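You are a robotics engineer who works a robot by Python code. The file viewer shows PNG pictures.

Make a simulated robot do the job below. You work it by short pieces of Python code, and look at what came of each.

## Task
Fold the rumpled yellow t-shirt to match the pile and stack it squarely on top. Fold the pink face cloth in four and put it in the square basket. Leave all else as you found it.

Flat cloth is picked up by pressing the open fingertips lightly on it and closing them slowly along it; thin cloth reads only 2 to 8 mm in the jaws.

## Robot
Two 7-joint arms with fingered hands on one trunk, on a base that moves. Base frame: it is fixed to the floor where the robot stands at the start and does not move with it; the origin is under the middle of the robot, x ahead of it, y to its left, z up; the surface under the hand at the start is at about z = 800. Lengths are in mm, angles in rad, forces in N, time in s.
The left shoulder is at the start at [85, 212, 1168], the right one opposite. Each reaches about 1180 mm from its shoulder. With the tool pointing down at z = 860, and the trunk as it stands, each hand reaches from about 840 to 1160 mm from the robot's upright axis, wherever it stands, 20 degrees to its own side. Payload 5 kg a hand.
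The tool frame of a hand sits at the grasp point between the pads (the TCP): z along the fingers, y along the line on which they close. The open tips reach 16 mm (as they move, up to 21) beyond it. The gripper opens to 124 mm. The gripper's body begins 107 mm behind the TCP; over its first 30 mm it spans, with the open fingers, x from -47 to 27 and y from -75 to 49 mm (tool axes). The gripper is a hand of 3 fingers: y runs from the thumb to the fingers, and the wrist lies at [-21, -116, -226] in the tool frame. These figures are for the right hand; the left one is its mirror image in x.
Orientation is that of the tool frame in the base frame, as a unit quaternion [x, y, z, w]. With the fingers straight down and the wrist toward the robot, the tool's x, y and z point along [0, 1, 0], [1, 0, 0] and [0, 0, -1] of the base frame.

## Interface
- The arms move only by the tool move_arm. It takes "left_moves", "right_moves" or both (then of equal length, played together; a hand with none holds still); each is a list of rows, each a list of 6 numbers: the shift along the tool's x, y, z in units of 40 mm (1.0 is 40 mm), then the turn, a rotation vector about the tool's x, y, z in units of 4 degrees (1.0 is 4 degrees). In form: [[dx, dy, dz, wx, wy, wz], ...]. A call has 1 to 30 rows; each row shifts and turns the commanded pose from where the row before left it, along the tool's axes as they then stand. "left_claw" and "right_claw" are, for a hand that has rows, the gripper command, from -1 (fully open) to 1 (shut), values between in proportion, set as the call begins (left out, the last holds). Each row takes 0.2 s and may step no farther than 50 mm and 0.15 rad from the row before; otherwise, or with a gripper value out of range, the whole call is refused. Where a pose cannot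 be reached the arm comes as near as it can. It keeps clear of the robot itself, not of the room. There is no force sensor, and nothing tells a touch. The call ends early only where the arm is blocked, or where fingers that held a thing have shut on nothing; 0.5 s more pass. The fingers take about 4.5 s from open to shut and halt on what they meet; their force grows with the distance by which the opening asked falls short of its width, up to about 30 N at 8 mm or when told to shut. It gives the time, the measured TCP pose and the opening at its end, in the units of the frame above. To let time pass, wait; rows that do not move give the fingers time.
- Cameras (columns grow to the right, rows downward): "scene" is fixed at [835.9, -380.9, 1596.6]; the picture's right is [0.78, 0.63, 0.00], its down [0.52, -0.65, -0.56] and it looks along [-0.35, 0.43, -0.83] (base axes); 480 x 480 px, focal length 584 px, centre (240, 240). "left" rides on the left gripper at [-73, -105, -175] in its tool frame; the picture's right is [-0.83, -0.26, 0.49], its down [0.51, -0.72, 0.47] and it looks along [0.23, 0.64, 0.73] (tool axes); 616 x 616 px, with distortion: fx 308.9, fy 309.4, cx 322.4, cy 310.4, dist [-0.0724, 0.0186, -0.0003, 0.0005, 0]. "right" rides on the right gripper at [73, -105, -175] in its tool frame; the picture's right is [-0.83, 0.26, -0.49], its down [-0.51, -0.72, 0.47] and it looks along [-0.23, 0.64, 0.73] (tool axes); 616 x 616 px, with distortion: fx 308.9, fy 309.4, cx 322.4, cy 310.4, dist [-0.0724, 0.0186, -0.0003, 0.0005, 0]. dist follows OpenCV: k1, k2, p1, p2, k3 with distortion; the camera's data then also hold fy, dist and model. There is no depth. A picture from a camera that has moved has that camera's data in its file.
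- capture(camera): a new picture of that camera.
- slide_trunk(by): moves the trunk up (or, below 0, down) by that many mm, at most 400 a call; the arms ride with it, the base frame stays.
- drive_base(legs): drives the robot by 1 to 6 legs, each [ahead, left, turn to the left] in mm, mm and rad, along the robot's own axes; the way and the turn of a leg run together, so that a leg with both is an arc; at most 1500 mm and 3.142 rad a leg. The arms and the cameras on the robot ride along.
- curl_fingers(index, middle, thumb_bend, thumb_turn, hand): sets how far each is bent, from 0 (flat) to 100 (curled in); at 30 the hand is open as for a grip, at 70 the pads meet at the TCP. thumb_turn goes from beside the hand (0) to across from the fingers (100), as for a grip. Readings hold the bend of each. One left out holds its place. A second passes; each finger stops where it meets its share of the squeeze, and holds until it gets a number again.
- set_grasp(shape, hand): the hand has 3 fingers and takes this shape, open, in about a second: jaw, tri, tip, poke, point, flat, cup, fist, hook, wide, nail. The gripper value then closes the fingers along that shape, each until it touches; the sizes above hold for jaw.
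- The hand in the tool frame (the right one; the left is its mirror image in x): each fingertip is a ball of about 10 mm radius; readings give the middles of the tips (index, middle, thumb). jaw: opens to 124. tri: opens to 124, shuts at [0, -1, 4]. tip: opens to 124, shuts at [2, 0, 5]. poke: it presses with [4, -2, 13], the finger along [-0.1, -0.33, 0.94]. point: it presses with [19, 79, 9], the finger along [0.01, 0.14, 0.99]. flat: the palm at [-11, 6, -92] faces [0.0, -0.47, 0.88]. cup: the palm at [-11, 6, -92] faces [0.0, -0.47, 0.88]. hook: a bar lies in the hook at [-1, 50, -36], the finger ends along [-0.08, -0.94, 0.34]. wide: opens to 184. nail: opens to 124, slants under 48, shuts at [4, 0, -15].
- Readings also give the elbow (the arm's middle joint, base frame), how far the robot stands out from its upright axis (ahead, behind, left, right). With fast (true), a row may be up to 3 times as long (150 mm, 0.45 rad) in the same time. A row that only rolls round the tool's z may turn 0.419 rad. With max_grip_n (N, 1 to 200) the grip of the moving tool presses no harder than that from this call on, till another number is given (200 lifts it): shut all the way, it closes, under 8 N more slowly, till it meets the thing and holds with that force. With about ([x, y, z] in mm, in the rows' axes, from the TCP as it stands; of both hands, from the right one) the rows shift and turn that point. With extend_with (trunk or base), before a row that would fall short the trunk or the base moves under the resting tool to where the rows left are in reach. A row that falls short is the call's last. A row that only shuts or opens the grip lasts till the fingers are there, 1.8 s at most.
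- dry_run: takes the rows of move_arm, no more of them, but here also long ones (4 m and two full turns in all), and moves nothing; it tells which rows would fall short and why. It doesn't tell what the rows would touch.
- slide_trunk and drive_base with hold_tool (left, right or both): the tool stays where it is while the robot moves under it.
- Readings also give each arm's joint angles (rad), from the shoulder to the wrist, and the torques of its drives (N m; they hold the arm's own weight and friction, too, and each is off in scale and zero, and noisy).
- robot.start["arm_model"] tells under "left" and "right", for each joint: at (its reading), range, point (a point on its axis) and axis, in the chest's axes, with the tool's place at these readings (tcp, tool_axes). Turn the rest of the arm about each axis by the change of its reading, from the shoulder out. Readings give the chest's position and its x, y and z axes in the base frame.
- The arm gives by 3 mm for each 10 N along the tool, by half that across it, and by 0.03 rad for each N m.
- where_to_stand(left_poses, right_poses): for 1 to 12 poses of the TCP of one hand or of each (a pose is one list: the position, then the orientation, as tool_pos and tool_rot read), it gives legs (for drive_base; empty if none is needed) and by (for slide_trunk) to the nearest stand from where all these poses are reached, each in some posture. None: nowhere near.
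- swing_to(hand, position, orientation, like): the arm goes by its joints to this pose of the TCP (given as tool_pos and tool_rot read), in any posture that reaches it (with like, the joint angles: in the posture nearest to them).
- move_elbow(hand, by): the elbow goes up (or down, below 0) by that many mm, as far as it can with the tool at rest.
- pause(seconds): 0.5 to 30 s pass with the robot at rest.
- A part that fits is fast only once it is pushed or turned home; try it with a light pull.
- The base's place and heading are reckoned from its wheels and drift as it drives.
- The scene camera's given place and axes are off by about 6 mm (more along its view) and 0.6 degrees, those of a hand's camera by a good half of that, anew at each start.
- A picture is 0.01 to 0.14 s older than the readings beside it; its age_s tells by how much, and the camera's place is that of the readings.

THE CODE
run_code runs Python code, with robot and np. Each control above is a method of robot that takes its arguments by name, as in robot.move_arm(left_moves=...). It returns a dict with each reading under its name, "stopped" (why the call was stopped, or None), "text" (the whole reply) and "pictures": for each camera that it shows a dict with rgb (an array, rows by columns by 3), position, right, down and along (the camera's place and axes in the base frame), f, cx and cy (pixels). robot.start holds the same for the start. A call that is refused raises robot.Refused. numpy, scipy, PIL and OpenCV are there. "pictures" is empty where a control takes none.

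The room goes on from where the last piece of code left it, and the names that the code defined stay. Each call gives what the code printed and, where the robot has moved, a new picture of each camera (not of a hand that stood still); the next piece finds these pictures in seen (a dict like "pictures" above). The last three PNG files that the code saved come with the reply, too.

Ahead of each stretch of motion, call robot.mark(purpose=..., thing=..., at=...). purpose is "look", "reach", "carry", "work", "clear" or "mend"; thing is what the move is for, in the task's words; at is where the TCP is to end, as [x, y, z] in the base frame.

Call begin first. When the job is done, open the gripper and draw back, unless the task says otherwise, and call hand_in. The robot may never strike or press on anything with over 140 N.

Request:
begin()

```text
The code runs in /workdir/runs/start0.
clock: 0.0
left_tool_pos: [669.8, 143.6, 977.1]
left_tool_rot: [0.707, 0.707, -0.002, -0.004]
left_gripper_width: 123.8
left_shape: jaw
left_bend: [30.0, 30.0, 30.0, 97.0]
left_fingertips: [[-8.6, 72.1, 3.5], [16.1, 71.3, 4.8], [-0.5, -72.4, 2.0]]
left_joint angles: [1.337, 0.527, -0.496, 2.218, 0.592, -2.012, 0.771]
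left_joint torques: [34.13, 7.74, 12.9, 5.63, -0.81, 0.99, 0.02]
left_elbow: [404.0, 438.0, 889.9]
right_tool_pos: [585.9, -354.2, 1051.1]
right_tool_rot: [0.71, 0.704, 0.001, 0.002]
right_gripper_width: 123.8
right_shape: jaw
right_bend: [30.0, 30.0, 30.0, 97.0]
right_fingertips: [[9.2, 71.0, 3.8], [-16.6, 72.3, 4.6], [0.3, -72.2, 2.3]]
right_joint angles: [0.511, 2.014, 0.117, 2.328, 1.379, -0.894, 1.019]
right_joint torques: [16.38, 26.6, 12.87, -6.63, -0.69, 0.74, 0.45]
right_elbow: [130.0, -642.3, 1374.0]
trunk travel left (down, up): [-361.0, 202.0]
robot x, y, heading: [2.3, 1.9, 0.003]
stands out: [760.0, 280.0, 530.0, 740.0]
chest position: [67.7, 0.0, 1178.2]
chest axes: [[0.8482, 0.0, -0.5296], [0.0, 1.0, 0.0], [0.5296, 0.0, 0.8482]]
at 0 s; pictures: scene, right, left
```

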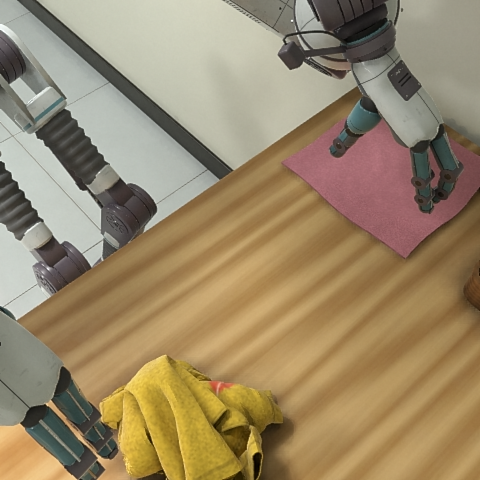

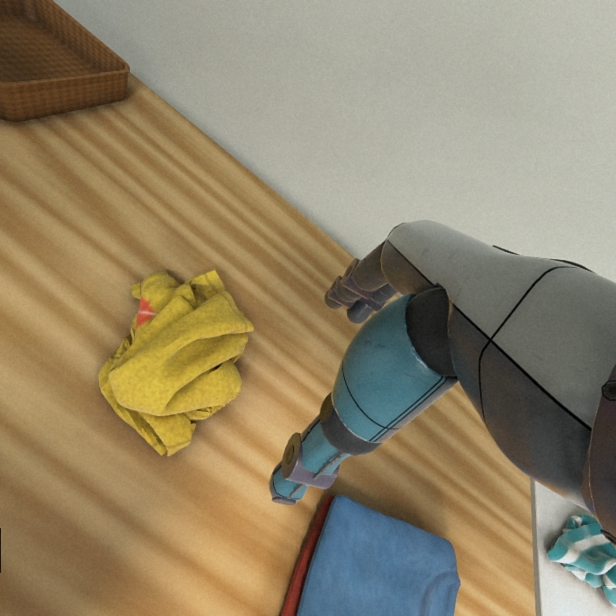

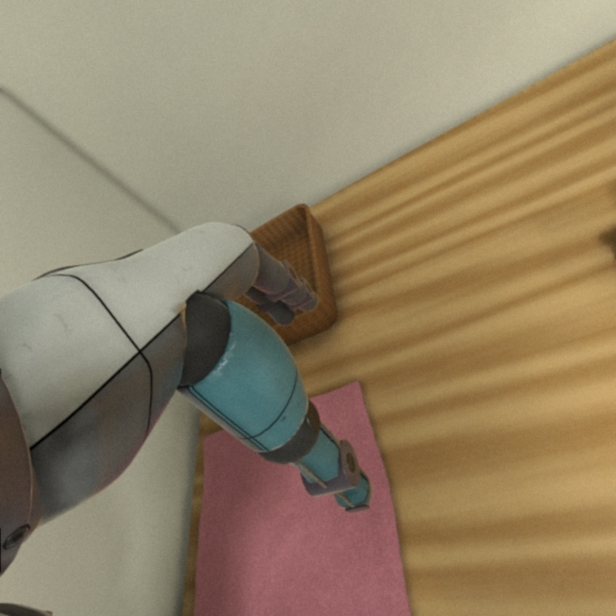

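```python
import numpy as np, cv2
from PIL import Image
from scipy.spatial.transform import Rotation as R
S=robot.start
print(S.keys())
for k,p in S['pictures'].items():
    print(k,{a:(b if a!='rgb' else b.shape) for a,b in p.items()})
print(S['arm_model'])
print(S['text'])
```

```text
dict_keys(['stopped', 'text', 'clock', 'left_tool_pos', 'left_tool_rot', 'left_gripper_width', 'left_shape', 'left_bend', 'left_fingertips', 'left_joint angles', 'left_joint torques', 'left_elbow', 'right_tool_pos', 'right_tool_rot', 'right_gripper_width', 'right_shape', 'right_bend', 'right_fingertips', 'right_joint angles', 'right_joint torques', 'right_elbow', 'trunk travel left (down, up)', 'robot x, y, heading', 'stands out', 'chest position', 'chest axes', 'pictures', 'arm_model'])
scene {'position': array([ 835.9, -380.9, 1596.6]), 'right': array([0.7779, 0.6284, 0.    ]), 'down': array([ 0.5227, -0.6469, -0.5552]), 'along': array([-0.3489,  0.4319, -0.8317]), 'f': 584.5, 'cx': 240.0, 'cy': 240.0, 'age_s': 0.097, 'rgb': (480, 480, 3)}
right {'position': array([ 479.9, -279.4, 1225.4]), 'right': array([ 0.2523, -0.8309,  0.4958]), 'down': array([-0.7238, -0.5021, -0.4732]), 'along': array([ 0.6422, -0.2395, -0.7282]), 'f': 308.9, 'cx': 322.4, 'cy': 310.4, 'fy': 309.4, 'dist': array([-0.0724,  0.0186, -0.0003,  0.0005,  0.    ]), 'model': 'radial', 'age_s': 0.026, 'rgb': (616, 616, 3)}
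left {'position': array([ 565.6,   69.8, 1152.7]), 'right': array([-0.266 , -0.8303, -0.4898]), 'down': array([-0.7255,  0.507 , -0.4655]), 'along': array([ 0.6347,  0.2316, -0.7372]), 'f': 308.9, 'cx': 322.4, 'cy': 310.4, 'fy': 309.4, 'dist': array([-0.0724,  0.0186, -0.0003,  0.0005,  0.    ]), 'model': 'radial', 'age_s': 0.037, 'rgb': (616, 616, 3)}
{'left': {'at': [1.33745, 0.52726, -0.4948, 2.21919, 0.59236, -2.01271, 0.77144], 'range': [[-1.15192, 2.96706], [-0.40143, 2.56563], [-2.56563, 2.56563], [0.03491, 2.51327], [-2.86234, 2.86234], [-2.00713, 2.00713], [-3.00197, 3.00197]], 'point': [[20.0, 127.9, 0.0], [20.0, 211.7, 0.0], [140.7, 283.9, -28.7], [437.9, 437.7, -66.8], [448.7, 354.1, 52.1], [400.6, 164.6, 280.0], [451.8, 164.6, 259.9]], 'axis': [[0.0, -1.0, 0.0], [0.2313, 0.0, 0.9729], [-0.8407, -0.5032, 0.1998], [0.321, -0.7605, -0.5645], [0.1602, 0.631, -0.7591], [-0.2549, -0.7165, -0.6494], [-0.9305, -0.001, 0.3663]], 'slides': [False, False, False, False, False, False, False], 'tcp': [617.2, 143.5, 148.2], 'tool_axes': [[-0.0007, 1.0, 0.0009], [0.8525, 0.0001, 0.5227], [0.5227, 0.0012, -0.8525]]}, 'right': {'at': [0.51068, 2.01341, 0.11694, 2.32827, 1.37916, -0.89378, 1.0184], 'range': [[-1.15192, 2.96706], [-0.40143, 2.56563], [-2.56563, 2.56563], [0.03491, 2.51327], [-2.86234, 2.86234], [-2.00713, 2.00713], [-3.00197, 3.00197]], 'point': [[20.0, -128.0, 0.0], [20.0, -211.7, 0.0], [-10.1, -341.4, 53.6], [-50.9, -642.2, 199.5], [67.7, -571.7, 246.5], [288.7, -374.3, 295.4], [340.1, -374.7, 275.9]], 'axis': [[0.0, -1.0, 0.0], [-0.8724, 0.0, -0.4889], [-0.2094, -0.9036, 0.3737], [-0.5406, 0.4254, 0.7258], [0.7359, 0.6572, 0.1628], [0.2973, -0.5297, 0.7944], [0.9352, -0.0062, -0.3541]], 'slides': [False, False, False, False, False, False, False], 'tcp': [507.1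, -354.3, 166.6], 'tool_axes': [[0.0079, 1.0, 0.0034], [0.8456, -0.0085, 0.5338], [0.5338, -0.0014, -0.8456]]}}
clock: 0.0
left_tool_pos: [669.8, 143.6, 977.1]
left_tool_rot: [0.707, 0.707, -0.002, -0.004]
left_gripper_width: 123.8
left_shape: jaw
left_bend: [30.0, 30.0, 30.0, 97.0]
left_fingertips: [[-8.6, 72.1, 3.5], [16.1, 71.3, 4.8], [-0.5, -72.4, 2.0]]
left_joint angles: [1.337, 0.527, -0.496, 2.218, 0.592, -2.012, 0.771]
left_joint torques: [34.13, 7.74, 12.9, 5.63, -0.81, 0.99, 0.02]
left_elbow: [404.0, 438.0, 889.9]
right_tool_pos: [585.9, -354.2, 1051.1]
right_tool_rot: [0.71, 0.704, 0.001, 0.002]
right_gripper_width: 123.8
right_shape: jaw
right_bend: [30.0, 30.0, 30.0, 97.0]
right_fingertips: [[9.2, 71.0, 3.8], [-16.6, 72.3, 4.6], [0.3, -72.2, 2.3]]
right_joint angles: [0.511, 2.014, 0.117, 2.328, 1.379, -0.894, 1.019]
right_joint torques: [16.38, 26.6, 12.87, -6.63, -0.69, 0.74, 0.45]
right_elbow: [130.0, -642.3, 1374.0]
trunk travel left (down, up): [-361.0, 202.0]
robot x, y, heading: [2.3, 1.9, 0.003]
stands out: [760.0, 280.0, 530.0, 740.0]
chest position: [67.7, 0.0, 1178.2]
chest axes: [[0.8482, 0.0, -0.5296], [0.0, 1.0, 0.0], [0.5296, 0.0, 0.8482]]
at 0 s; pictures: none, as the robot has not moved
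```

```python
import os
def proj(p,P):
    P=np.asarray(P,float); d=P-p['position']
    x=d@p['right']; y=d@p['down']; z=d@p['along']
    z=np.where(z<1,np.nan,z)
    a=x/z;b=y/z
    if 'dist' in p:
        k1,k2,p1,p2,k3=p['dist']; r2=a*a+b*b
        r2=np.where(r2>3.0,np.nan,r2)
        g=1+k1*r2+k2*r2**2+k3*r2**3
        a,b=a*g+2*p1*a*b+p2*(r2+2*a*a), b*g+p1*(r2+2*b*b)+2*p2*a*b
    return np.stack([p['f']*a+p['cx'],p.get('fy',p['f'])*b+p['cy']],-1)
def ray(p,u,v):
    a=(u-p['cx'])/p['f']; b=(v-p['cy'])/p.get('fy',p['f'])
    if 'dist' in p:
        a0,b0=a,b;k1,k2,p1,p2,k3=p['dist']
        for _ in range(30):
            r2=a*a+b*b; g=1+k1*r2+k2*r2**2
            a=(a0-(2*p1*a*b+p2*(r2+2*a*a)))/g; b=(b0-(p1*(r2+2*b*b)+2*p2*a*b))/g
    d=a*p['right']+b*p['down']+p['along']
    return d/np.linalg.norm(d)
def unp(p,u,v,z=800):
    d=ray(p,u,v); return p['position']+d*(z-p['position'][2])/d[2]
def tri(obs):
    A=np.zeros((3,3));b=np.zeros(3)
    for p,u,v in obs:
        d=ray(p,u,v);M=np.eye(3)-np.outer(d,d);A+=M;b+=M@p['position']
    X=np.linalg.solve(A,b)
    return X,[round(float(np.linalg.norm(np.cross(X-p['position'],ray(p,u,v)))),1) for p,u,v in obs]
def ortho(p,xr=(200,1200),yr=(-1000,700),z=800,s=0.6,grid=100,name=None):
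    # picture: up = +x, left = +y
    W=int((yr[1]-yr[0])*s);H=int((xr[1]-xr[0])*s)
    X=xr[1]-(np.arange(H)+.5)/s; Y=yr[1]-(np.arange(W)+.5)/s
    G=np.stack([*np.meshgrid(X,Y,indexing='ij'),np.full((H,W),z)],-1)
    uv=np.nan_to_num(proj(p,G),nan=-10).astype(np.float32)
    im=cv2.remap(np.ascontiguousarray(p['rgb']),uv[...,0],uv[...,1],cv2.INTER_CUBIC)
    if grid:
        ov=im.copy()
        for x in range(int(np.ceil(xr[0]/grid)*grid),int(xr[1])+1,grid):
            r=int((xr[1]-x)*s); cv2.line(ov,(0,r),(W,r),(255,255,255),1)
        for y in range(int(np.ceil(yr[0]/grid)*grid),int(yr[1])+1,grid):
            c=int((yr[1]-y)*s); cv2.line(ov,(c,0),(c,H),(255,255,255),1)
        im=cv2.addWeighted(ov,.3,im,.7,0)
        for x in range(int(np.ceil(xr[0]/grid)*grid),int(xr[1])+1,grid):
            r=int((xr[1]-x)*s); cv2.putText(im,str(x),(2,r-2),0,.4,(0,255,255),1)
        for y in range(int(np.ceil(yr[0]/grid)*grid),int(yr[1])+1,grid):
            c=int((yr[1]-y)*s); cv2.putText(im,str(y),(c+2,12),0,.4,(0,255,255),1)
    if name: Image.fromarray(im).save(name)
    return im
def crop(p,box,k=3,name='crop.png'):
    im=Image.fromarray(p['rgb']).crop(box); im=im.resize((im.width*k,im.height*k),Image.BICUBIC); im.save(name)
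P0=S['pictures']
for k in P0: ortho(P0[k],name=f'o_{k}.png')
```

```text
at 0 s; pictures: o_scene.png, o_right.png, o_left.png
```

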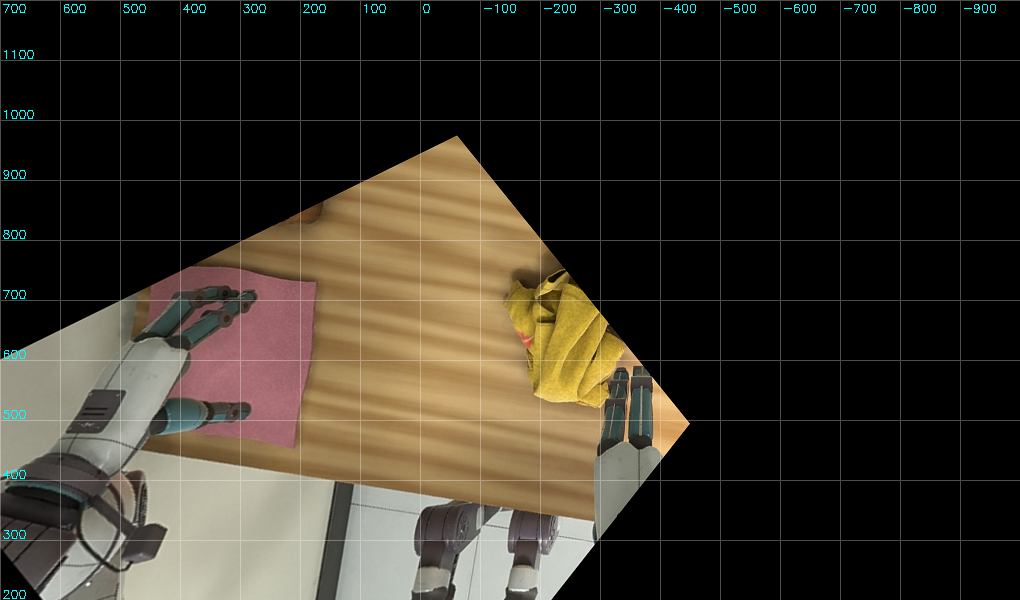

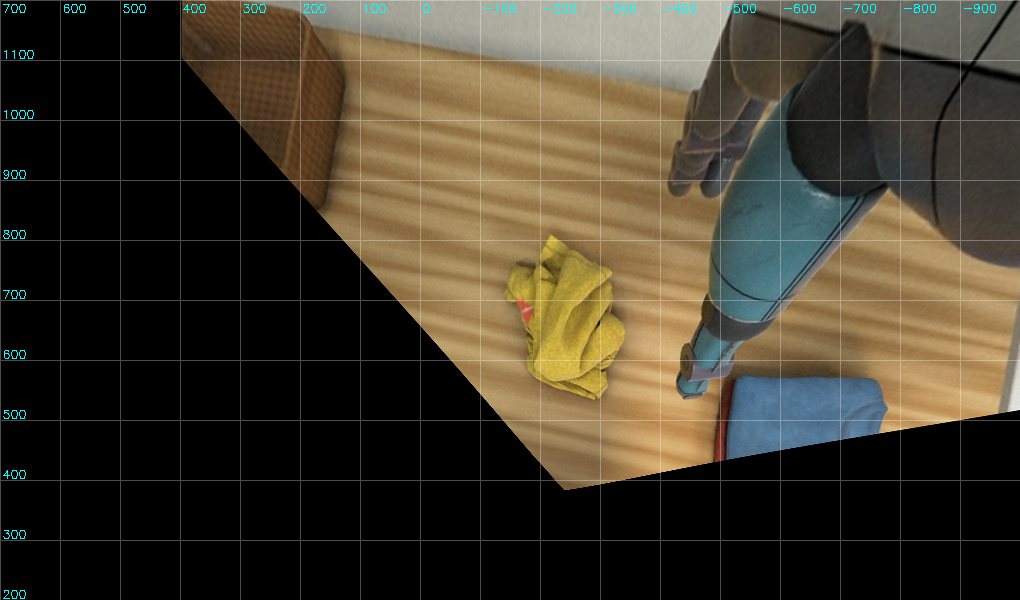

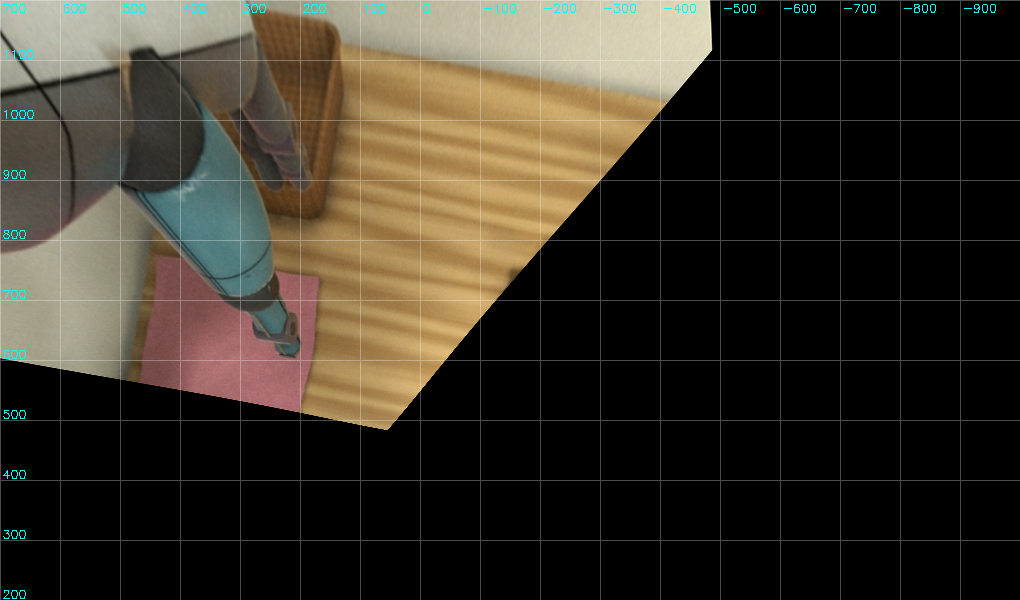

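```python
crop(P0['right'],(80,250,280,470),4,'c1.png')
crop(P0['scene'],(80,330,300,480),4,'c2.png')
crop(P0['right'],(260,460,616,616),3,'c3.png')
```

```text
at 0 s; pictures: c1.png, c2.png, c3.png
```

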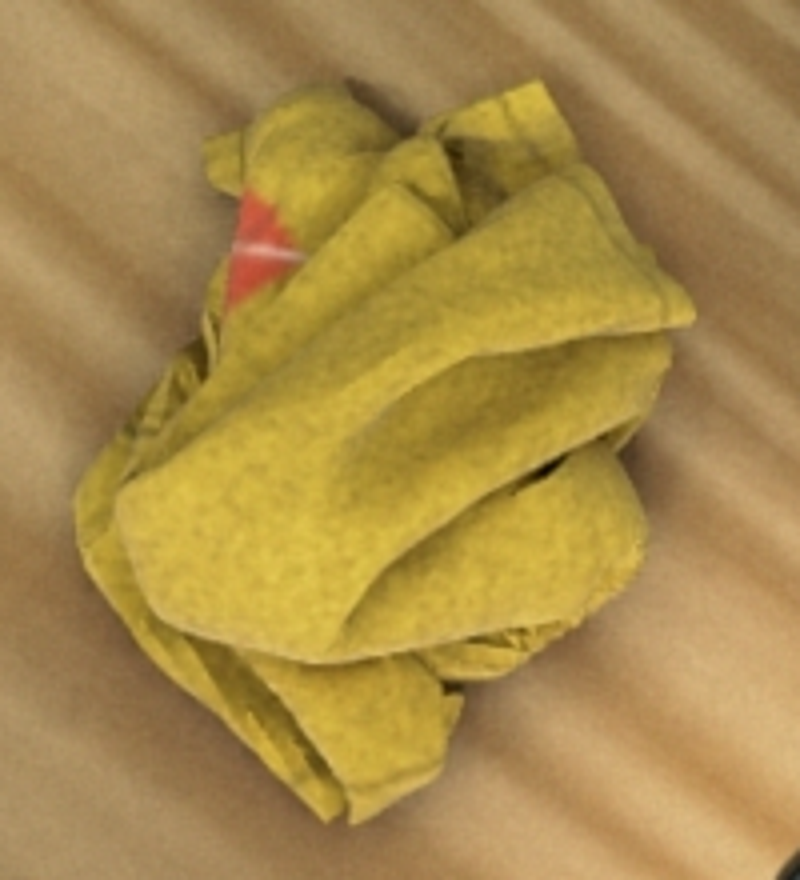

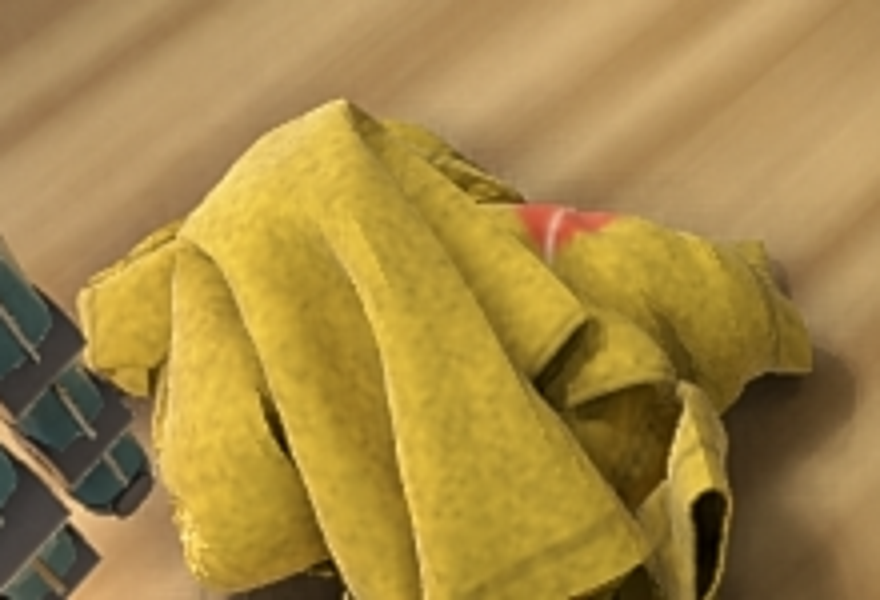

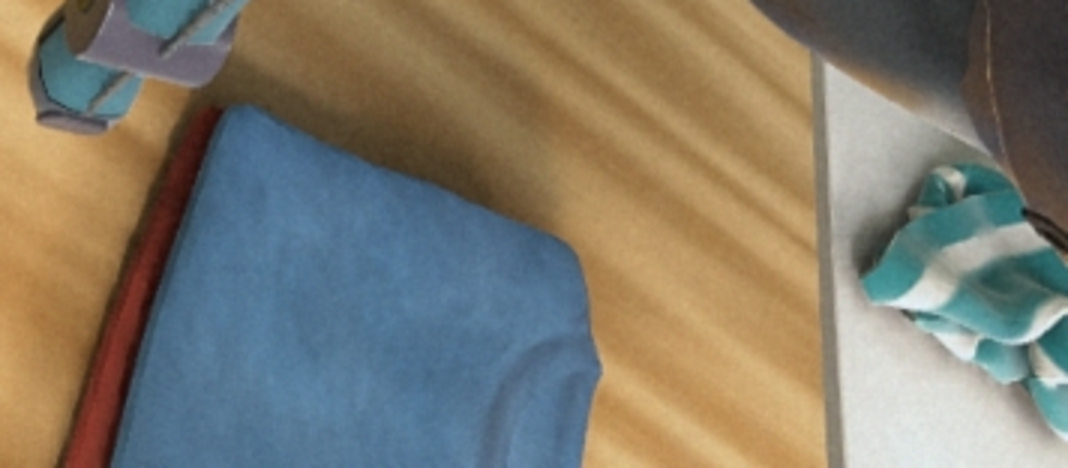

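```python
AM=S['arm_model']
def fk(side,q,st):
    m=AM[side]; Rc=np.array(st['chest axes']).T; pc=np.array(st['chest position'])
    Rt=np.eye(3);t=np.zeros(3);pts=[];axs=[]
    for i in range(7):
        a=np.array(m['axis'][i]);a=a/np.linalg.norm(a);p=np.array(m['point'][i])
        pts.append(Rc@(Rt@p+t)+pc);axs.append(Rc@Rt@a)
        Ri=R.from_rotvec(a*(q[i]-m['at'][i])).as_matrix()
        t=t+Rt@(p-Ri@p);Rt=Rt@Ri
    T=Rc@(Rt@np.array(m['tcp'])+t)+pc
    Rm=Rc@Rt@np.array(m['tool_axes']).T
    return T,Rm,np.array(pts),np.array(axs)
for s in ('left','right'):
    T,Rm,pts,axs=fk(s,S[s+'_joint angles'],S)
    print(T.round(1),Rm.round(3),pts.round(0))
def ik(side,pos,Rm,q0,st,it=100):
    q=np.array(q0,float);rg=np.array(AM[side]['range'])
    for _ in range(it):
        T,Rk,pts,axs=fk(side,q,st)
        e=np.r_[(pos-T)/300,R.from_matrix(Rm@Rk.T).as_rotvec()]
        if np.linalg.norm(e)<2e-3: return q,pts
        J=np.vstack([np.cross(axs,T-pts).T/300,axs.T])
        dq=J.T@np.linalg.solve(J@J.T+1e-3*np.eye(6),e)
        sat=((q<=rg[:,0]+1e-6)&(dq<0))|((q>=rg[:,1]-1e-6)&(dq>0))
        if sat.any():
            J[:,sat]=0;dq=J.T@np.linalg.solve(J@J.T+1e-3*np.eye(6),e)
        dq*=min(1,0.3/max(1e-9,np.abs(dq).max()))
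        q=np.clip(q+dq,rg[:,0],rg[:,1])
    return None,None
RD=np.array([[0,1,0],[1,0,0],[0,0,-1.]]).T
def ori(yaw=0,pitch=0,roll=0):
    # yaw about base z (deg); pitch>0 tips the fingers toward tool +y ; roll about tool y
    return R.from_euler('z',yaw,degrees=True).as_matrix()@RD@R.from_euler('x',-pitch,degrees=True).as_matrix()@R.from_euler('y',roll,degrees=True).as_matrix()
print(ori(0,20))
r=robot.dry_run(left_moves=[[-5,0,3,0,0,0]])
print(r['text'])
r=robot.dry_run(right_moves=[[3,0,6,0,0,0]])
print(r['text'])
```

```text
[669.9 143.2 976.2] [[ 0.     1.    -0.009]
 [ 1.    -0.     0.002]
 [ 0.002 -0.009 -1.   ]] [[  85.  128. 1168.]
 [  85.  212. 1168.]
 [ 172.  284. 1079.]
 [ 404.  438.  889.]
 [ 476.  354.  984.]
 [ 556.  164. 1203.]
 [ 589.  164. 1159.]]
[ 586.2 -354.5 1051.3] [[ 0.009  1.     0.005]
 [ 1.    -0.009 -0.002]
 [-0.002  0.005 -1.   ]] [[  85. -128. 1168.]
 [  85. -212. 1168.]
 [  88. -341. 1229.]
 [ 130. -642. 1375.]
 [ 256. -572. 1352.]
 [ 469. -374. 1276.]
 [ 502. -375. 1232.]]
[[ 0.          0.93969262  0.34202014]
 [ 1.          0.          0.        ]
 [ 0.          0.34202014 -0.93969262]]
every row is in reach
left fingertips at the last pose, as now bent (base frame): [[740.0, -65.0, 852.0], [740.0, -40.0, 851.0], [597.0, -56.0, 855.0]]
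every row is in reach
right fingertips at the last pose, as now bent (base frame): [[659.0, -226.0, 807.0], [660.0, -251.0, 806.0], [516.0, -234.0, 808.0]]
at 0 s; pictures: scene
```

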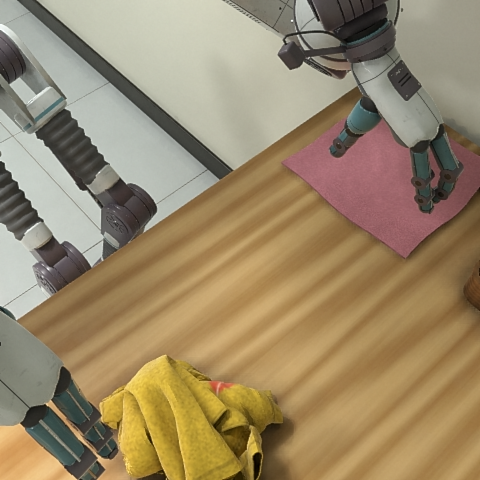

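```python
rng=np.random.default_rng(0)
def elbows(side,pos,Rm,st,n=40):
    rg=np.array(AM[side]['range']);out=[]
    for _ in range(n):
        q,pts=ik(side,np.array(pos,float),Rm,rng.uniform(rg[:,0],rg[:,1]),st,60)
        if q is not None: out.append(np.r_[pts[3],q])
    return np.array(out)
np.set_printoptions(suppress=True,linewidth=160,precision=2)
for pos,yaw in [((600,150,810),0),((800,150,810),0),((950,150,810),0),((600,150,810),-90),((800,150,810),-90),((700,200,1300),0),((600,150,810),60)]:
    E=elbows('left',pos,ori(yaw),S,30)
    print(pos,yaw,len(E))
    if len(E):
        E=E[np.argsort(E[:,2])]; print(E[np.linspace(0,len(E)-1,5).astype(int)])
```

```text
(600, 150, 810) 0 16
[[ 212.75  318.61  717.8     0.76    0.24   -0.24    2.35    0.11   -1.86    0.36]
 [ 241.61  429.79  770.15    0.86    0.5    -0.42    2.35   -2.85    1.8    -2.49]
 [ 329.9   584.18  990.7     1.46    0.96   -1.17    2.35   -2.57    1.51   -1.88]
 [ 434.31  494.92 1334.04   -0.49    2.47    0.58    2.35    0.62   -0.98    2.04]
 [ 442.67  458.27 1370.56   -0.42    2.57    0.48    2.35    0.58   -0.92    2.16]]
(800, 150, 810) 0 18
[[ 334.38  125.94  767.05    1.04   -0.19    0.07    1.84   -0.17   -1.66   -0.12]
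 [ 335.46   40.04  796.41    1.07   -0.39    0.25    1.84    2.81    1.6     2.81]
 [ 455.86  514.02 1198.93    2.26    0.75   -2.02    1.84    0.87   -0.97    1.41]
 [ 475.51  452.72 1306.55   -0.6     2.57    0.7     1.84   -2.23    0.74   -1.48]
 [ 480.85  419.39 1341.01    2.61    0.49   -2.57    1.84   -2.23    0.64   -1.37]]
(950, 150, 810) 0 21
[[ 434.98  160.9   843.79    1.31   -0.11    0.06    1.35   -0.12   -1.45   -0.03]
 [ 446.65  303.5   866.44    1.36    0.22   -0.4     1.35    0.27   -1.43    0.33]
 [ 503.75  444.32 1147.08    2.1     0.58   -1.81    1.35   -2.1     0.9    -2.1 ]
 [ 504.6   443.23 1153.23   -1.02    2.57    1.3     1.35    1.05   -0.89    1.05]
 [ 525.41  347.69 1299.58    2.49    0.33   -2.57    1.35   -1.75    0.47   -1.85]]
(600, 150, 810) -90 12
[[ 288.26  350.76  756.06    0.94    0.3    -0.1     2.01    1.13   -2.01   -0.87]
 [ 288.01  371.34  763.47    0.95    0.35   -0.14    2.01    1.17   -1.96   -0.85]
 [ 315.14  577.01  958.79    1.32    0.92   -0.85    2.01    1.58   -1.28   -0.72]
 [ 353.35  606.88 1124.99    1.99    1.04   -1.69    2.01   -1.29    0.87    2.36]
 [ 417.76  506.9  1346.7    -0.43    2.44    0.46    2.01   -0.36    0.4     1.66]]
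(800, 150, 810) -90 17
[[ 424.95  294.56  839.73    1.29    0.18   -0.12    1.4     0.95   -1.94   -1.16]
 [ 444.07  497.8  1029.25    1.73    0.71   -1.21    1.4    -1.34    1.24    2.12]
 [ 471.33  495.39 1180.65   -0.94    2.44    1.16    1.4     2.34   -0.9    -1.23]
 [ 489.21  451.62 1262.16   -0.72    2.57    0.75    1.4    -0.36    0.77    1.65]
 [ 524.08   74.5  1302.72    2.49   -0.33    2.55    1.4     1.45    1.34    0.68]]
(700, 200, 1300) 0 11
[[ 440.21  526.03 1237.98    2.26    0.77   -0.91    1.84   -1.86    1.92   -2.25]
 [ 420.03  540.33 1266.1     2.36    0.82   -1.06    1.84   -1.79    1.84   -2.22]
 [ 317.46  555.03 1408.64   -0.18    2.27    1.29    1.84   -1.49    1.41   -2.19]
 [ 210.47  456.57 1560.51    0.32    2.57    0.55    1.84    2.08   -0.92    0.79]
 [ 210.35  456.58 1560.55    0.32    2.57    0.55    1.84    2.08   -0.92    0.79]]
(600, 150, 810) 60 13
[[ 207.89   72.85  725.23    0.75   -0.28   -0.21    2.2     2.19    1.99   -2.47]
 [ 194.55   20.07  741.74    0.73   -0.4    -0.14    2.2    -1.04   -1.87    0.6 ]
 [ 463.18  496.01 1089.75    1.94    0.71   -1.68    2.2     0.94   -2.      2.49]
 [ 479.57  483.95 1158.06   -1.01    2.47    1.24    2.2     1.05   -1.86    2.59]
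 [ 494.48  447.42 1249.12   -0.77    2.57    0.97    2.2    -1.98    1.65   -0.44]]
at 0 s; pictures: none, as the robot has not moved
```

```python
def show(r):
    for s in ('left','right'):
        Rm=R.from_quat(r[s+'_tool_rot']).as_matrix()
        print(s,'pos',r[s+'_tool_pos'],'z',Rm[:,2].round(2),'y',Rm[:,1].round(2),'w',r[s+'_gripper_width'],'elb',r[s+'_elbow'],'q',np.round(r[s+'_joint angles'],2))
    print('stopped',r['stopped'],'clock',r['clock'],'chest',r['chest position'],'base',r['robot x, y, heading'])
robot.mark(purpose='reach',thing='yellow t-shirt',at=[630,-170,1110])
r=robot.slide_trunk(by=130); show(r); print(r['text'])
r=robot.drive_base(legs=[[-40,-210,-0.153]]); show(r); print(r['text'])
st=r
```

```text
left pos [670.4, 143.4, 1105.3] z [-0.01  0.   -1.  ] y [ 1.   -0.   -0.01] w 123.8 elb [376.8, 414.1, 1012.9] q [ 1.13  0.47 -0.46  2.14  0.53 -1.99  0.68]
right pos [587.4, -354.6, 1179.9] z [ 0. -0. -1.] y [ 1.   -0.01  0.  ] w 123.8 elb [129.0, -638.9, 1508.2] q [ 0.17  2.02  0.23  2.26  1.37 -0.88  1.01]
stopped None clock 2.2 chest [35.6, -0.1, 1310.2] base [2.4, 1.9, 0.003]
clock: 2.2
left_tool_pos: [670.4, 143.4, 1105.3]
left_tool_rot: [0.708, 0.707, -0.003, -0.004]
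left_gripper_width: 123.8
left_shape: jaw
left_bend: [30.0, 30.0, 30.0, 97.0]
left_fingertips: [[-8.6, 72.1, 3.5], [15.9, 71.3, 4.9], [-0.5, -72.4, 2.0]]
left_joint angles: [1.129, 0.468, -0.461, 2.14, 0.527, -1.99, 0.682]
left_joint torques: [34.49, 7.06, 12.63, 6.5, -0.62, 0.98, -0.01]
left_elbow: [376.8, 414.1, 1012.9]
right_tool_pos: [587.4, -354.6, 1179.9]
right_tool_rot: [0.71, 0.705, 0.001, 0.002]
right_gripper_width: 123.8
right_shape: jaw
right_bend: [30.0, 30.0, 30.0, 97.0]
right_fingertips: [[9.2, 71.0, 3.8], [-16.6, 72.3, 4.6], [0.3, -72.2, 2.3]]
right_joint angles: [0.169, 2.021, 0.23, 2.26, 1.368, -0.881, 1.014]
right_joint torques: [18.75, 25.37, 13.21, -6.06, -0.51, 0.75, 0.33]
right_elbow: [129.0, -638.9, 1508.2]
trunk travel left (down, up): [-491.0, 72.0]
robot x, y, heading: [2.4, 1.9, 0.003]
stands out: [760.0, 260.0, 500.0, 740.0]
chest position: [35.6, -0.1, 1310.2]
chest axes: [[0.9345, 0.0001, -0.356], [0.0, 1.0, 0.0002], [0.356, -0.0001, 0.9345]]
left pos [626.4, -171.8, 1106.8] z [-0.01  0.   -1.  ] y [ 0.99 -0.16 -0.01] w 123.8 elb [379.9, 140.0, 1013.1] q [ 1.13  0.47 -0.46  2.14  0.52 -1.99  0.68]
right pos [466.5, -650.4, 1180.8] z [ 0.01 -0.   -1.  ] y [ 0.99 -0.16  0.01] w 123.8 elb [-29.1, -861.1, 1508.1] q [ 0.17  2.02  0.23  2.26  1.37 -0.88  1.01]
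stopped None clock 5.2 chest [-23.4, -215.0, 1310.5] base [-58.9, -210.0, -0.151]
clock: 5.2
left_tool_pos: [626.4, -171.8, 1106.8]
left_tool_rot: [0.761, 0.649, -0.002, -0.004]
left_gripper_width: 123.8
left_shape: jaw
left_bend: [30.0, 30.0, 30.0, 97.0]
left_fingertips: [[-8.6, 72.1, 3.5], [15.4, 71.5, 4.6], [-0.5, -72.4, 2.0]]
left_joint angles: [1.131, 0.469, -0.461, 2.14, 0.525, -1.99, 0.682]
left_joint torques: [35.23, 7.49, 12.79, 6.71, -0.77, 1.08, -0.05]
left_elbow: [379.9, 140.0, 1013.1]
right_tool_pos: [466.5, -650.4, 1180.8]
right_tool_rot: [0.762, 0.647, 0.001, 0.003]
right_gripper_width: 123.8
right_shape: jaw
right_bend: [30.0, 30.0, 30.0, 97.0]
right_fingertips: [[9.2, 71.0, 3.8], [-16.6, 72.3, 4.6], [0.3, -72.2, 2.3]]
right_joint angles: [0.171, 2.019, 0.23, 2.262, 1.367, -0.883, 1.014]
right_joint torques: [18.71, 25.52, 13.17, -6.33, -0.78, 0.78, 0.42]
right_elbow: [-29.1, -861.1, 1508.1]
trunk travel left (down, up): [-491.0, 72.0]
robot x, y, heading: [-58.9, -210.0, -0.151]
stands out: [760.0, 260.0, 500.0, 740.0]
chest position: [-23.4, -215.0, 1310.5]
chest axes: [[0.9236, -0.1449, -0.3548], [0.1549, 0.9879, -0.0001], [0.3505, -0.0549, 0.9349]]
at 5 s; pictures: scene, right, left
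```

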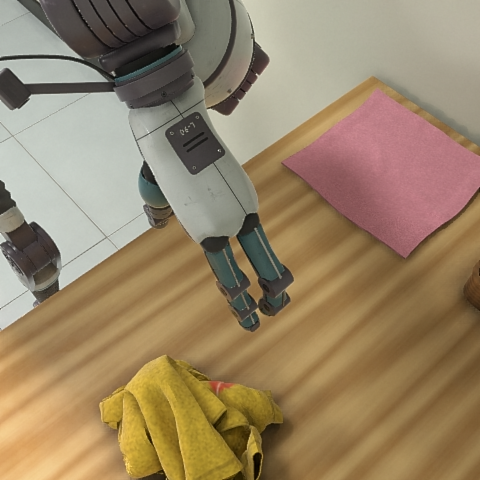

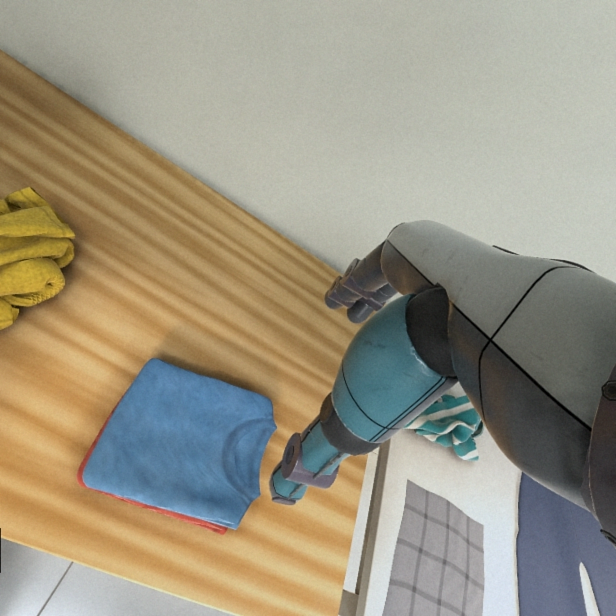

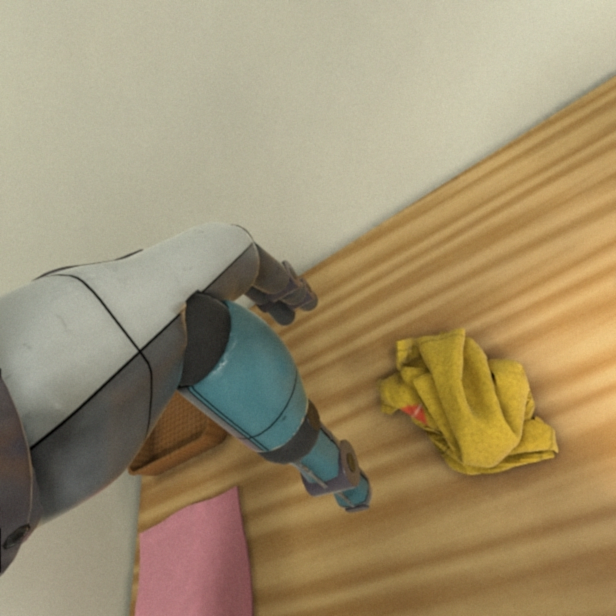

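```python
P1=dict(seen)
crop(P1['right'],(60,340,300,550),4,'c1.png')
crop(P1['left'],(370,315,570,490),5,'c2.png')
ortho(P1['right'],xr=(200,700),yr=(-900,-350),z=830,s=1.8,grid=50,name='c3.png')
```

```text
at 5 s; pictures: c1.png, c2.png, c3.png
```

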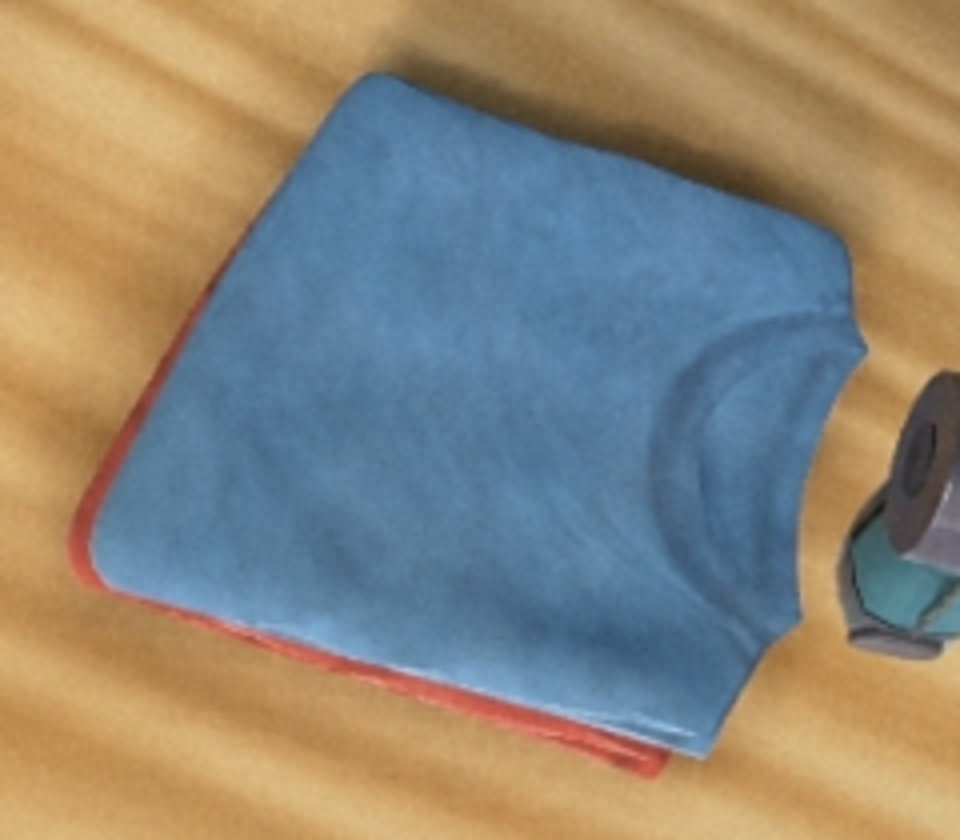

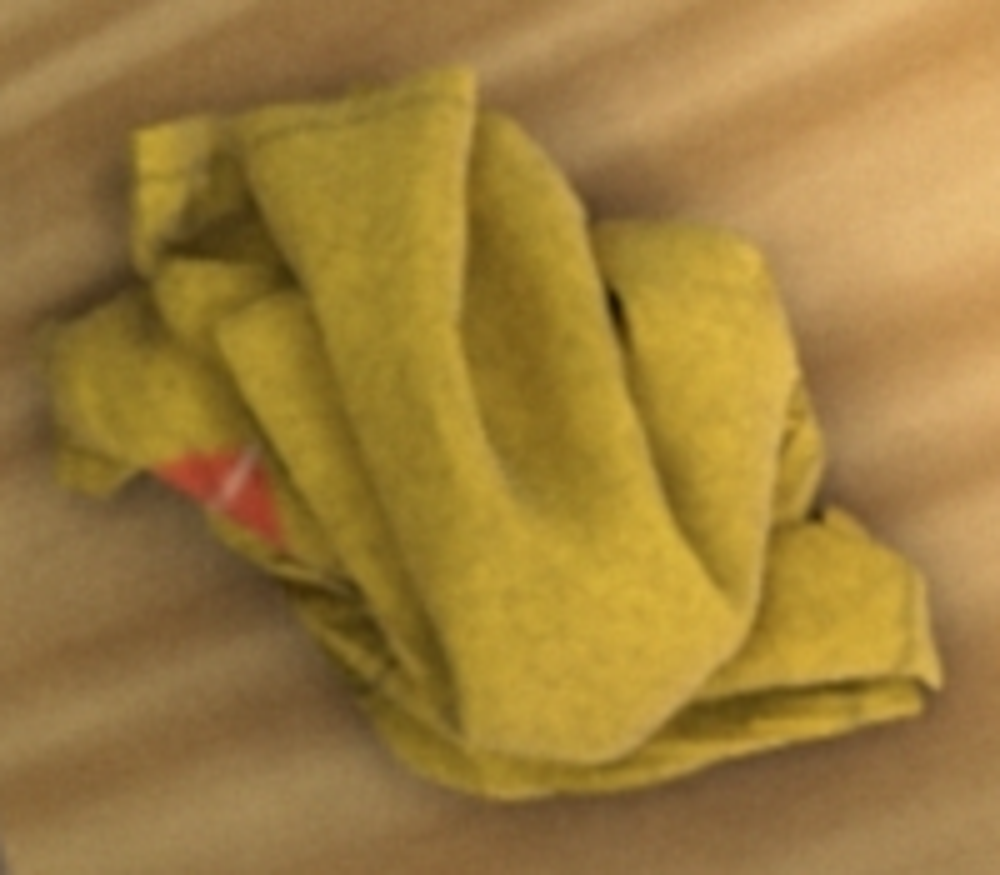

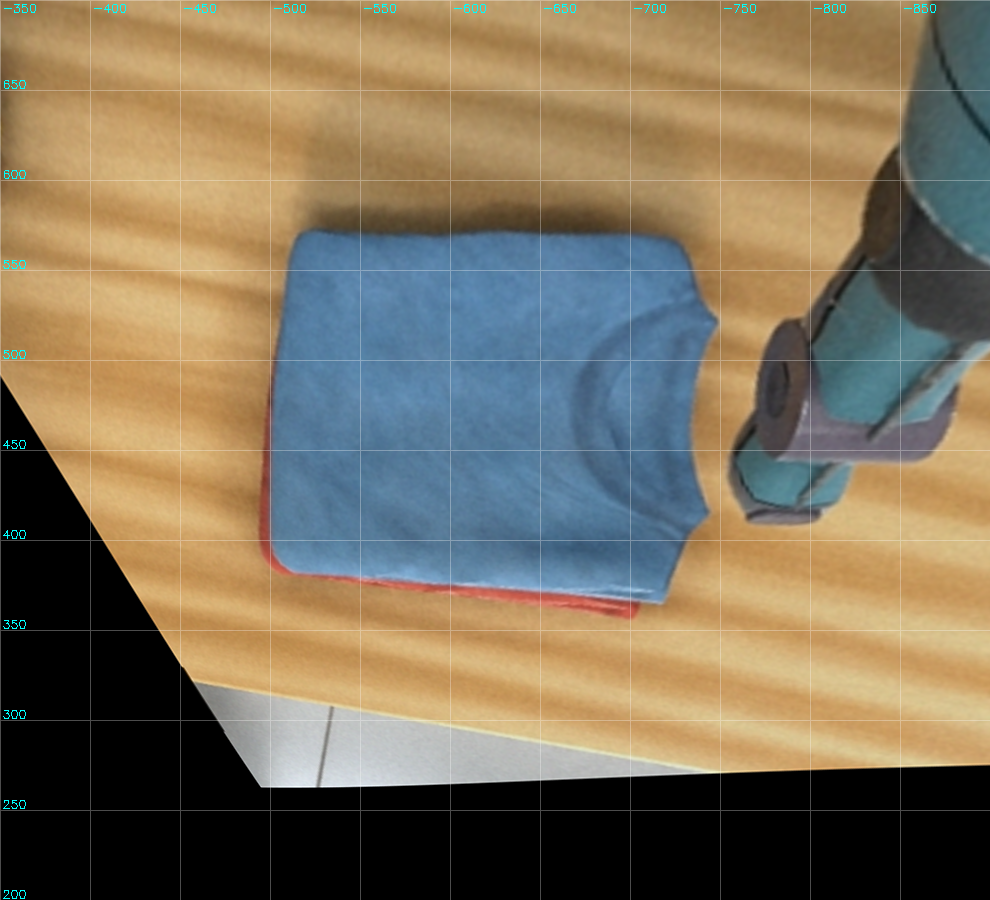

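```python
def T(name,*obs):
    X,e=tri(obs);print(name,X.round(0),e);return X
r0,s0,l0=P0['right'],P0['scene'],P0['left']; r1,s1,l1=P1['right'],P1['scene'],P1['left']
T('collar tip',(r0,260+601/3,460+373/3),(r1,60+867/4,340+350/4))
T('far left',(r0,260+240/3,460+105/3),(r1,60+372/4,340+73/4))
T('far right',(r0,260+570/3,460+243/3),(r1,60+843/4,340+238/4))
T('pink corner',(s0,406,258),(l0,358,381))
T('pink corner',(s0,406,258),(l0,358,381),(l1,237,487))
L=lambda u,v:(l1,370+u/5,315+v/5)
T('A',(r0,215,270.5),L(135,133))
T('B',(r0,227.5,291),(s0,241,466),L(235,120))
T('C',(r0,253.7,330),L(470,68))
T('D',(r0,178.7,295.7),(s0,226,410),L(220,325))
T('E',(r0,131,285),L(60,480))
T('F',(r0,167.5,455),L(940,688))
T('peak',(r0,110,374),(s0,165.5,355),L(465,745))
T('A2',(r0,80+432/4,250+122/4),L(140,265),(s0,80+685/4,330+385/4))
for u,v in [(282,163),(376,89),(406,258)]: print(unp(s1,u,v).round(0))
for u,v in [(372,77),(0,330),(150,230)]: print('edge',unp(s1,u,v).round(0))
```

```text
collar tip [ 518. -749.  829.] [3.7, 3.7]
far left [ 567. -518.  831.] [2.2, 2.2]
far right [ 566. -728.  826.] [1.7, 1.7]
pink corner [732. 166. 810.] [0.3, 0.3]
pink corner [733. 166. 806.] [2.8, 1.4, 3.6]
A [ 729. -230.  898.] [4.1, 4.1]
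B [ 733. -255.  865.] [5.3, 1.8, 4.9]
C [ 696. -312.  874.] [3.0, 3.0]
D [ 680. -215.  881.] [4.0, 1.5, 4.6]
E [ 682. -151.  846.] [3.7, 3.7]
F [ 527. -293.  854.] [3.0, 3.0]
peak [ 569. -205.  869.] [4.2, 2.5, 5.2]
A2 [ 714. -208.  867.] [4.8, 5.5, 1.1]
[456. 210. 800.]
[485. 482. 800.]
[731. 173. 800.]
edge [460. 507. 800.]
edge [ 325. -316.  800.]
edge [373. -45. 800.]
at 5 s; pictures: none, as the robot has not moved
```

```python
from scipy.spatial.transform import Slerp
from scipy.interpolate import PchipInterpolator
CMD={}
def sync(r,sides=('left','right')):
    for s in sides: CMD[s]=(np.array(r[s+'_tool_pos'],float),R.from_quat(r[s+'_tool_rot']).as_matrix())
sync(st)
def claw(w): return float(np.clip(1-2*w/124,-1,1))
def _path(side,wps):
    p0,R0=CMD[side];ps=[p0];Rs=[R0]
    for w in wps:
        if isinstance(w,tuple) and len(w)==2: p,Rm=w
        else: p,Rm=w,None
        ps.append(ps[-1] if p is None else np.array(p,float));Rs.append(Rs[-1] if Rm is None else Rm)
    return np.array(ps),R.from_matrix(np.array(Rs))
def plan(left=None,right=None,step=40,astep=0.12,smooth=True,ease=True):
    W={s:_path(s,w) for s,w in (('left',left),('right',right)) if w is not None}
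    n=len(next(iter(W.values()))[0])-1
    assert all(len(v[0])-1==n for v in W.values())
    seg=np.zeros(n)+1e-3
    for ps,Rs in W.values():
        seg=np.maximum(seg,np.linalg.norm(np.diff(ps,axis=0),axis=1)/step)
        seg=np.maximum(seg,(Rs[:-1].inv()*Rs[1:]).magnitude()/astep)
    t=np.r_[0,np.cumsum(seg)]
    N=max(1,int(np.ceil(t[-1]+(1 if ease and t[-1]>2 else 0))))
    while True:
        wts=np.ones(N)
        if ease and N>2: wts[0]=wts[-1]=0.5
        ts=np.clip(np.r_[0,np.cumsum(wts)]/wts.sum()*t[-1],0,t[-1])
        out={};ok=True
        for s,(ps,Rs) in W.items():
            Pp=PchipInterpolator(t,ps)(ts) if smooth and n>1 else np.stack([np.interp(ts,t,ps[:,k]) for k in range(3)],1)
            Rr=Slerp(t,Rs)(ts);rows=[]
            for i in range(N):
                d=Rr[i].inv().apply(Pp[i+1]-Pp[i]);w=(Rr[i].inv()*Rr[i+1]).as_rotvec()
                if np.linalg.norm(d)>49.5 or np.linalg.norm(w)>0.148: ok=False
                rows.append([*(d/40),*(np.degrees(w)/4)])
            out[s]=([[float(x) for x in rw] for rw in rows],Pp,Rr)
        if ok: return out
        N+=1
def go(left=None,right=None,lw=None,rw=None,dry=False,quiet=False,hold=0,kw={},**k):
    global st
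    pl=plan(left,right,**k);N=len(next(iter(pl.values()))[0])
    for s in pl:
        rows,Pp,Rr=pl[s]
        pl[s]=(rows+[[0.]*6]*hold,Pp,Rr)
    N+=hold
    if dry:
        a={}
        for s in pl:
            rows,Pp,Rr=pl[s]
            if len(rows)>30:
                idx=np.unique(np.linspace(0,len(Pp)-1,30).round().astype(int))
                rows=[[float(x) for x in (*(Rr[i].inv().apply(Pp[j]-Pp[i])/40),*(np.degrees((Rr[i].inv()*Rr[j]).as_rotvec())/4))] for i,j in zip(idx[:-1],idx[1:])]
            a[s+'_moves']=rows
        print(N,'rows:',robot.dry_run(**a)['text']);return
    for i0 in range(0,N,30):
        a=dict(kw)
        for s in pl: a[s+'_moves']=pl[s][0][i0:i0+30]
        if lw is not None and i0==0: a['left_claw']=claw(lw)
        if rw is not None and i0==0: a['right_claw']=claw(rw)
        st=robot.move_arm(**a)
        if st['stopped']:
            print('STOPPED',st['text']);sync(st,pl.keys());return st
    for s in pl:
        CMD[s]=(pl[s][1][-1],pl[s][2][-1].as_matrix())
        e=np.array(st[s+'_tool_pos'])-CMD[s][0];ea=(R.from_quat(st[s+'_tool_rot'])*pl[s][2][-1].inv()).as_rotvec()
        if not quiet: print(s,'err',e.round(1),np.degrees(ea).round(1))
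        if np.linalg.norm(e)>15: print('FAR OFF',st['text']); sync(st,[s])
    if not quiet: show(st)
    return st
TH=-8.8
U=np.array([np.cos(np.radians(TH)),np.sin(np.radians(TH)),0]);V=np.array([-U[1],U[0],0]);Z=np.array([0,0,1.])
Lp=[([715,-215,985],ori(15))];Rp=[([480,-520,1130],ori(30,15))]
go(Lp,Rp,dry=True)
robot.mark(purpose='reach',thing='yellow t-shirt',at=[715,-215,985])
go(Lp,Rp,lw=70)
```

```text
8 rows: every row is in reach
left fingertips at the last pose, as now bent (base frame): [[786.0, -205.0, 981.0], [780.0, -181.0, 980.0], [646.0, -234.0, 983.0]]
right fingertips at the last pose, as now bent (base frame): [[536.0, -478.0, 1145.0], [550.0, -499.0, 1144.0], [421.0, -555.0, 1109.0]]
left err [ 0.8 -0.1 -0.1] [ 0.   0.3 -0. ]
right err [ 0.7 -0.1 -0.2] [-0.1 -0.2 -0.1]
left pos [715.8, -215.1, 984.9] z [-0.  0. -1.] y [ 0.97  0.26 -0.  ] w 70.0 elb [377.9, 90.0, 991.2] q [ 1.11  0.37 -0.66  1.83  0.19 -1.87  1.  ]
right pos [480.7, -520.1, 1129.8] z [ 0.23  0.13 -0.97] y [0.84 0.48 0.26] w 123.8 elb [12.2, -874.0, 1472.1] q [-0.09  1.98  0.32  2.34  1.22 -0.35  0.62]
stopped None clock 7.3 chest [-23.3, -215.3, 1310.9] base [-58.8, -209.9, -0.151]
at 7 s; pictures: scene, right, left
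```

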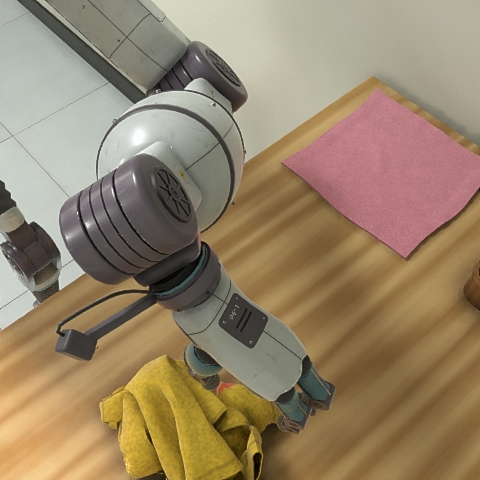

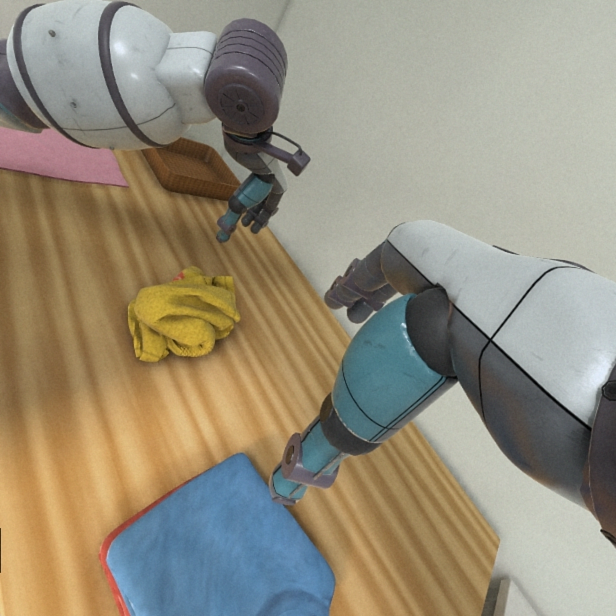

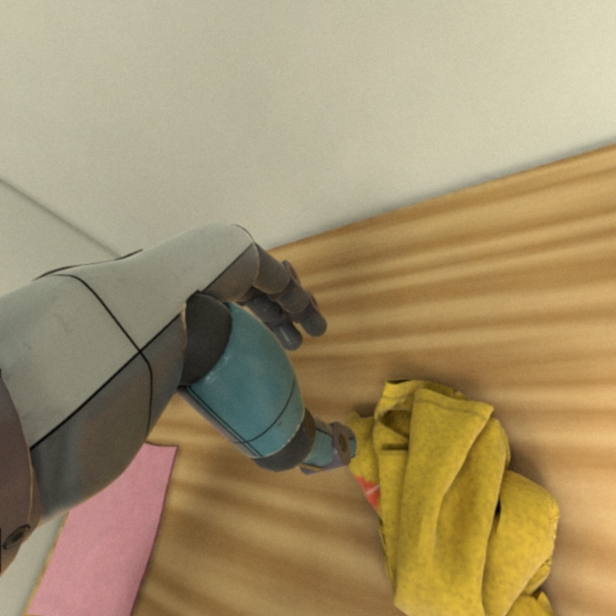

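```python
P2=dict(seen)
crop(P2['left'],(330,360,530,530),5,'c1.png')
crop(P2['right'],(115,250,255,375),7,'c2.png')
crop(P2['scene'],(180,370,310,480),7,'c3.png')
print(st['left_fingertips'],st['left_bend'])
```

```text
[[-8.7, 44.7, 3.9], [15.0, 45.1, 5.3], [0.0, -45.8, 4.0]] [47.0, 47.0, 48.0, 100.0]
at 7 s; pictures: c1.png, c2.png, c3.png
```

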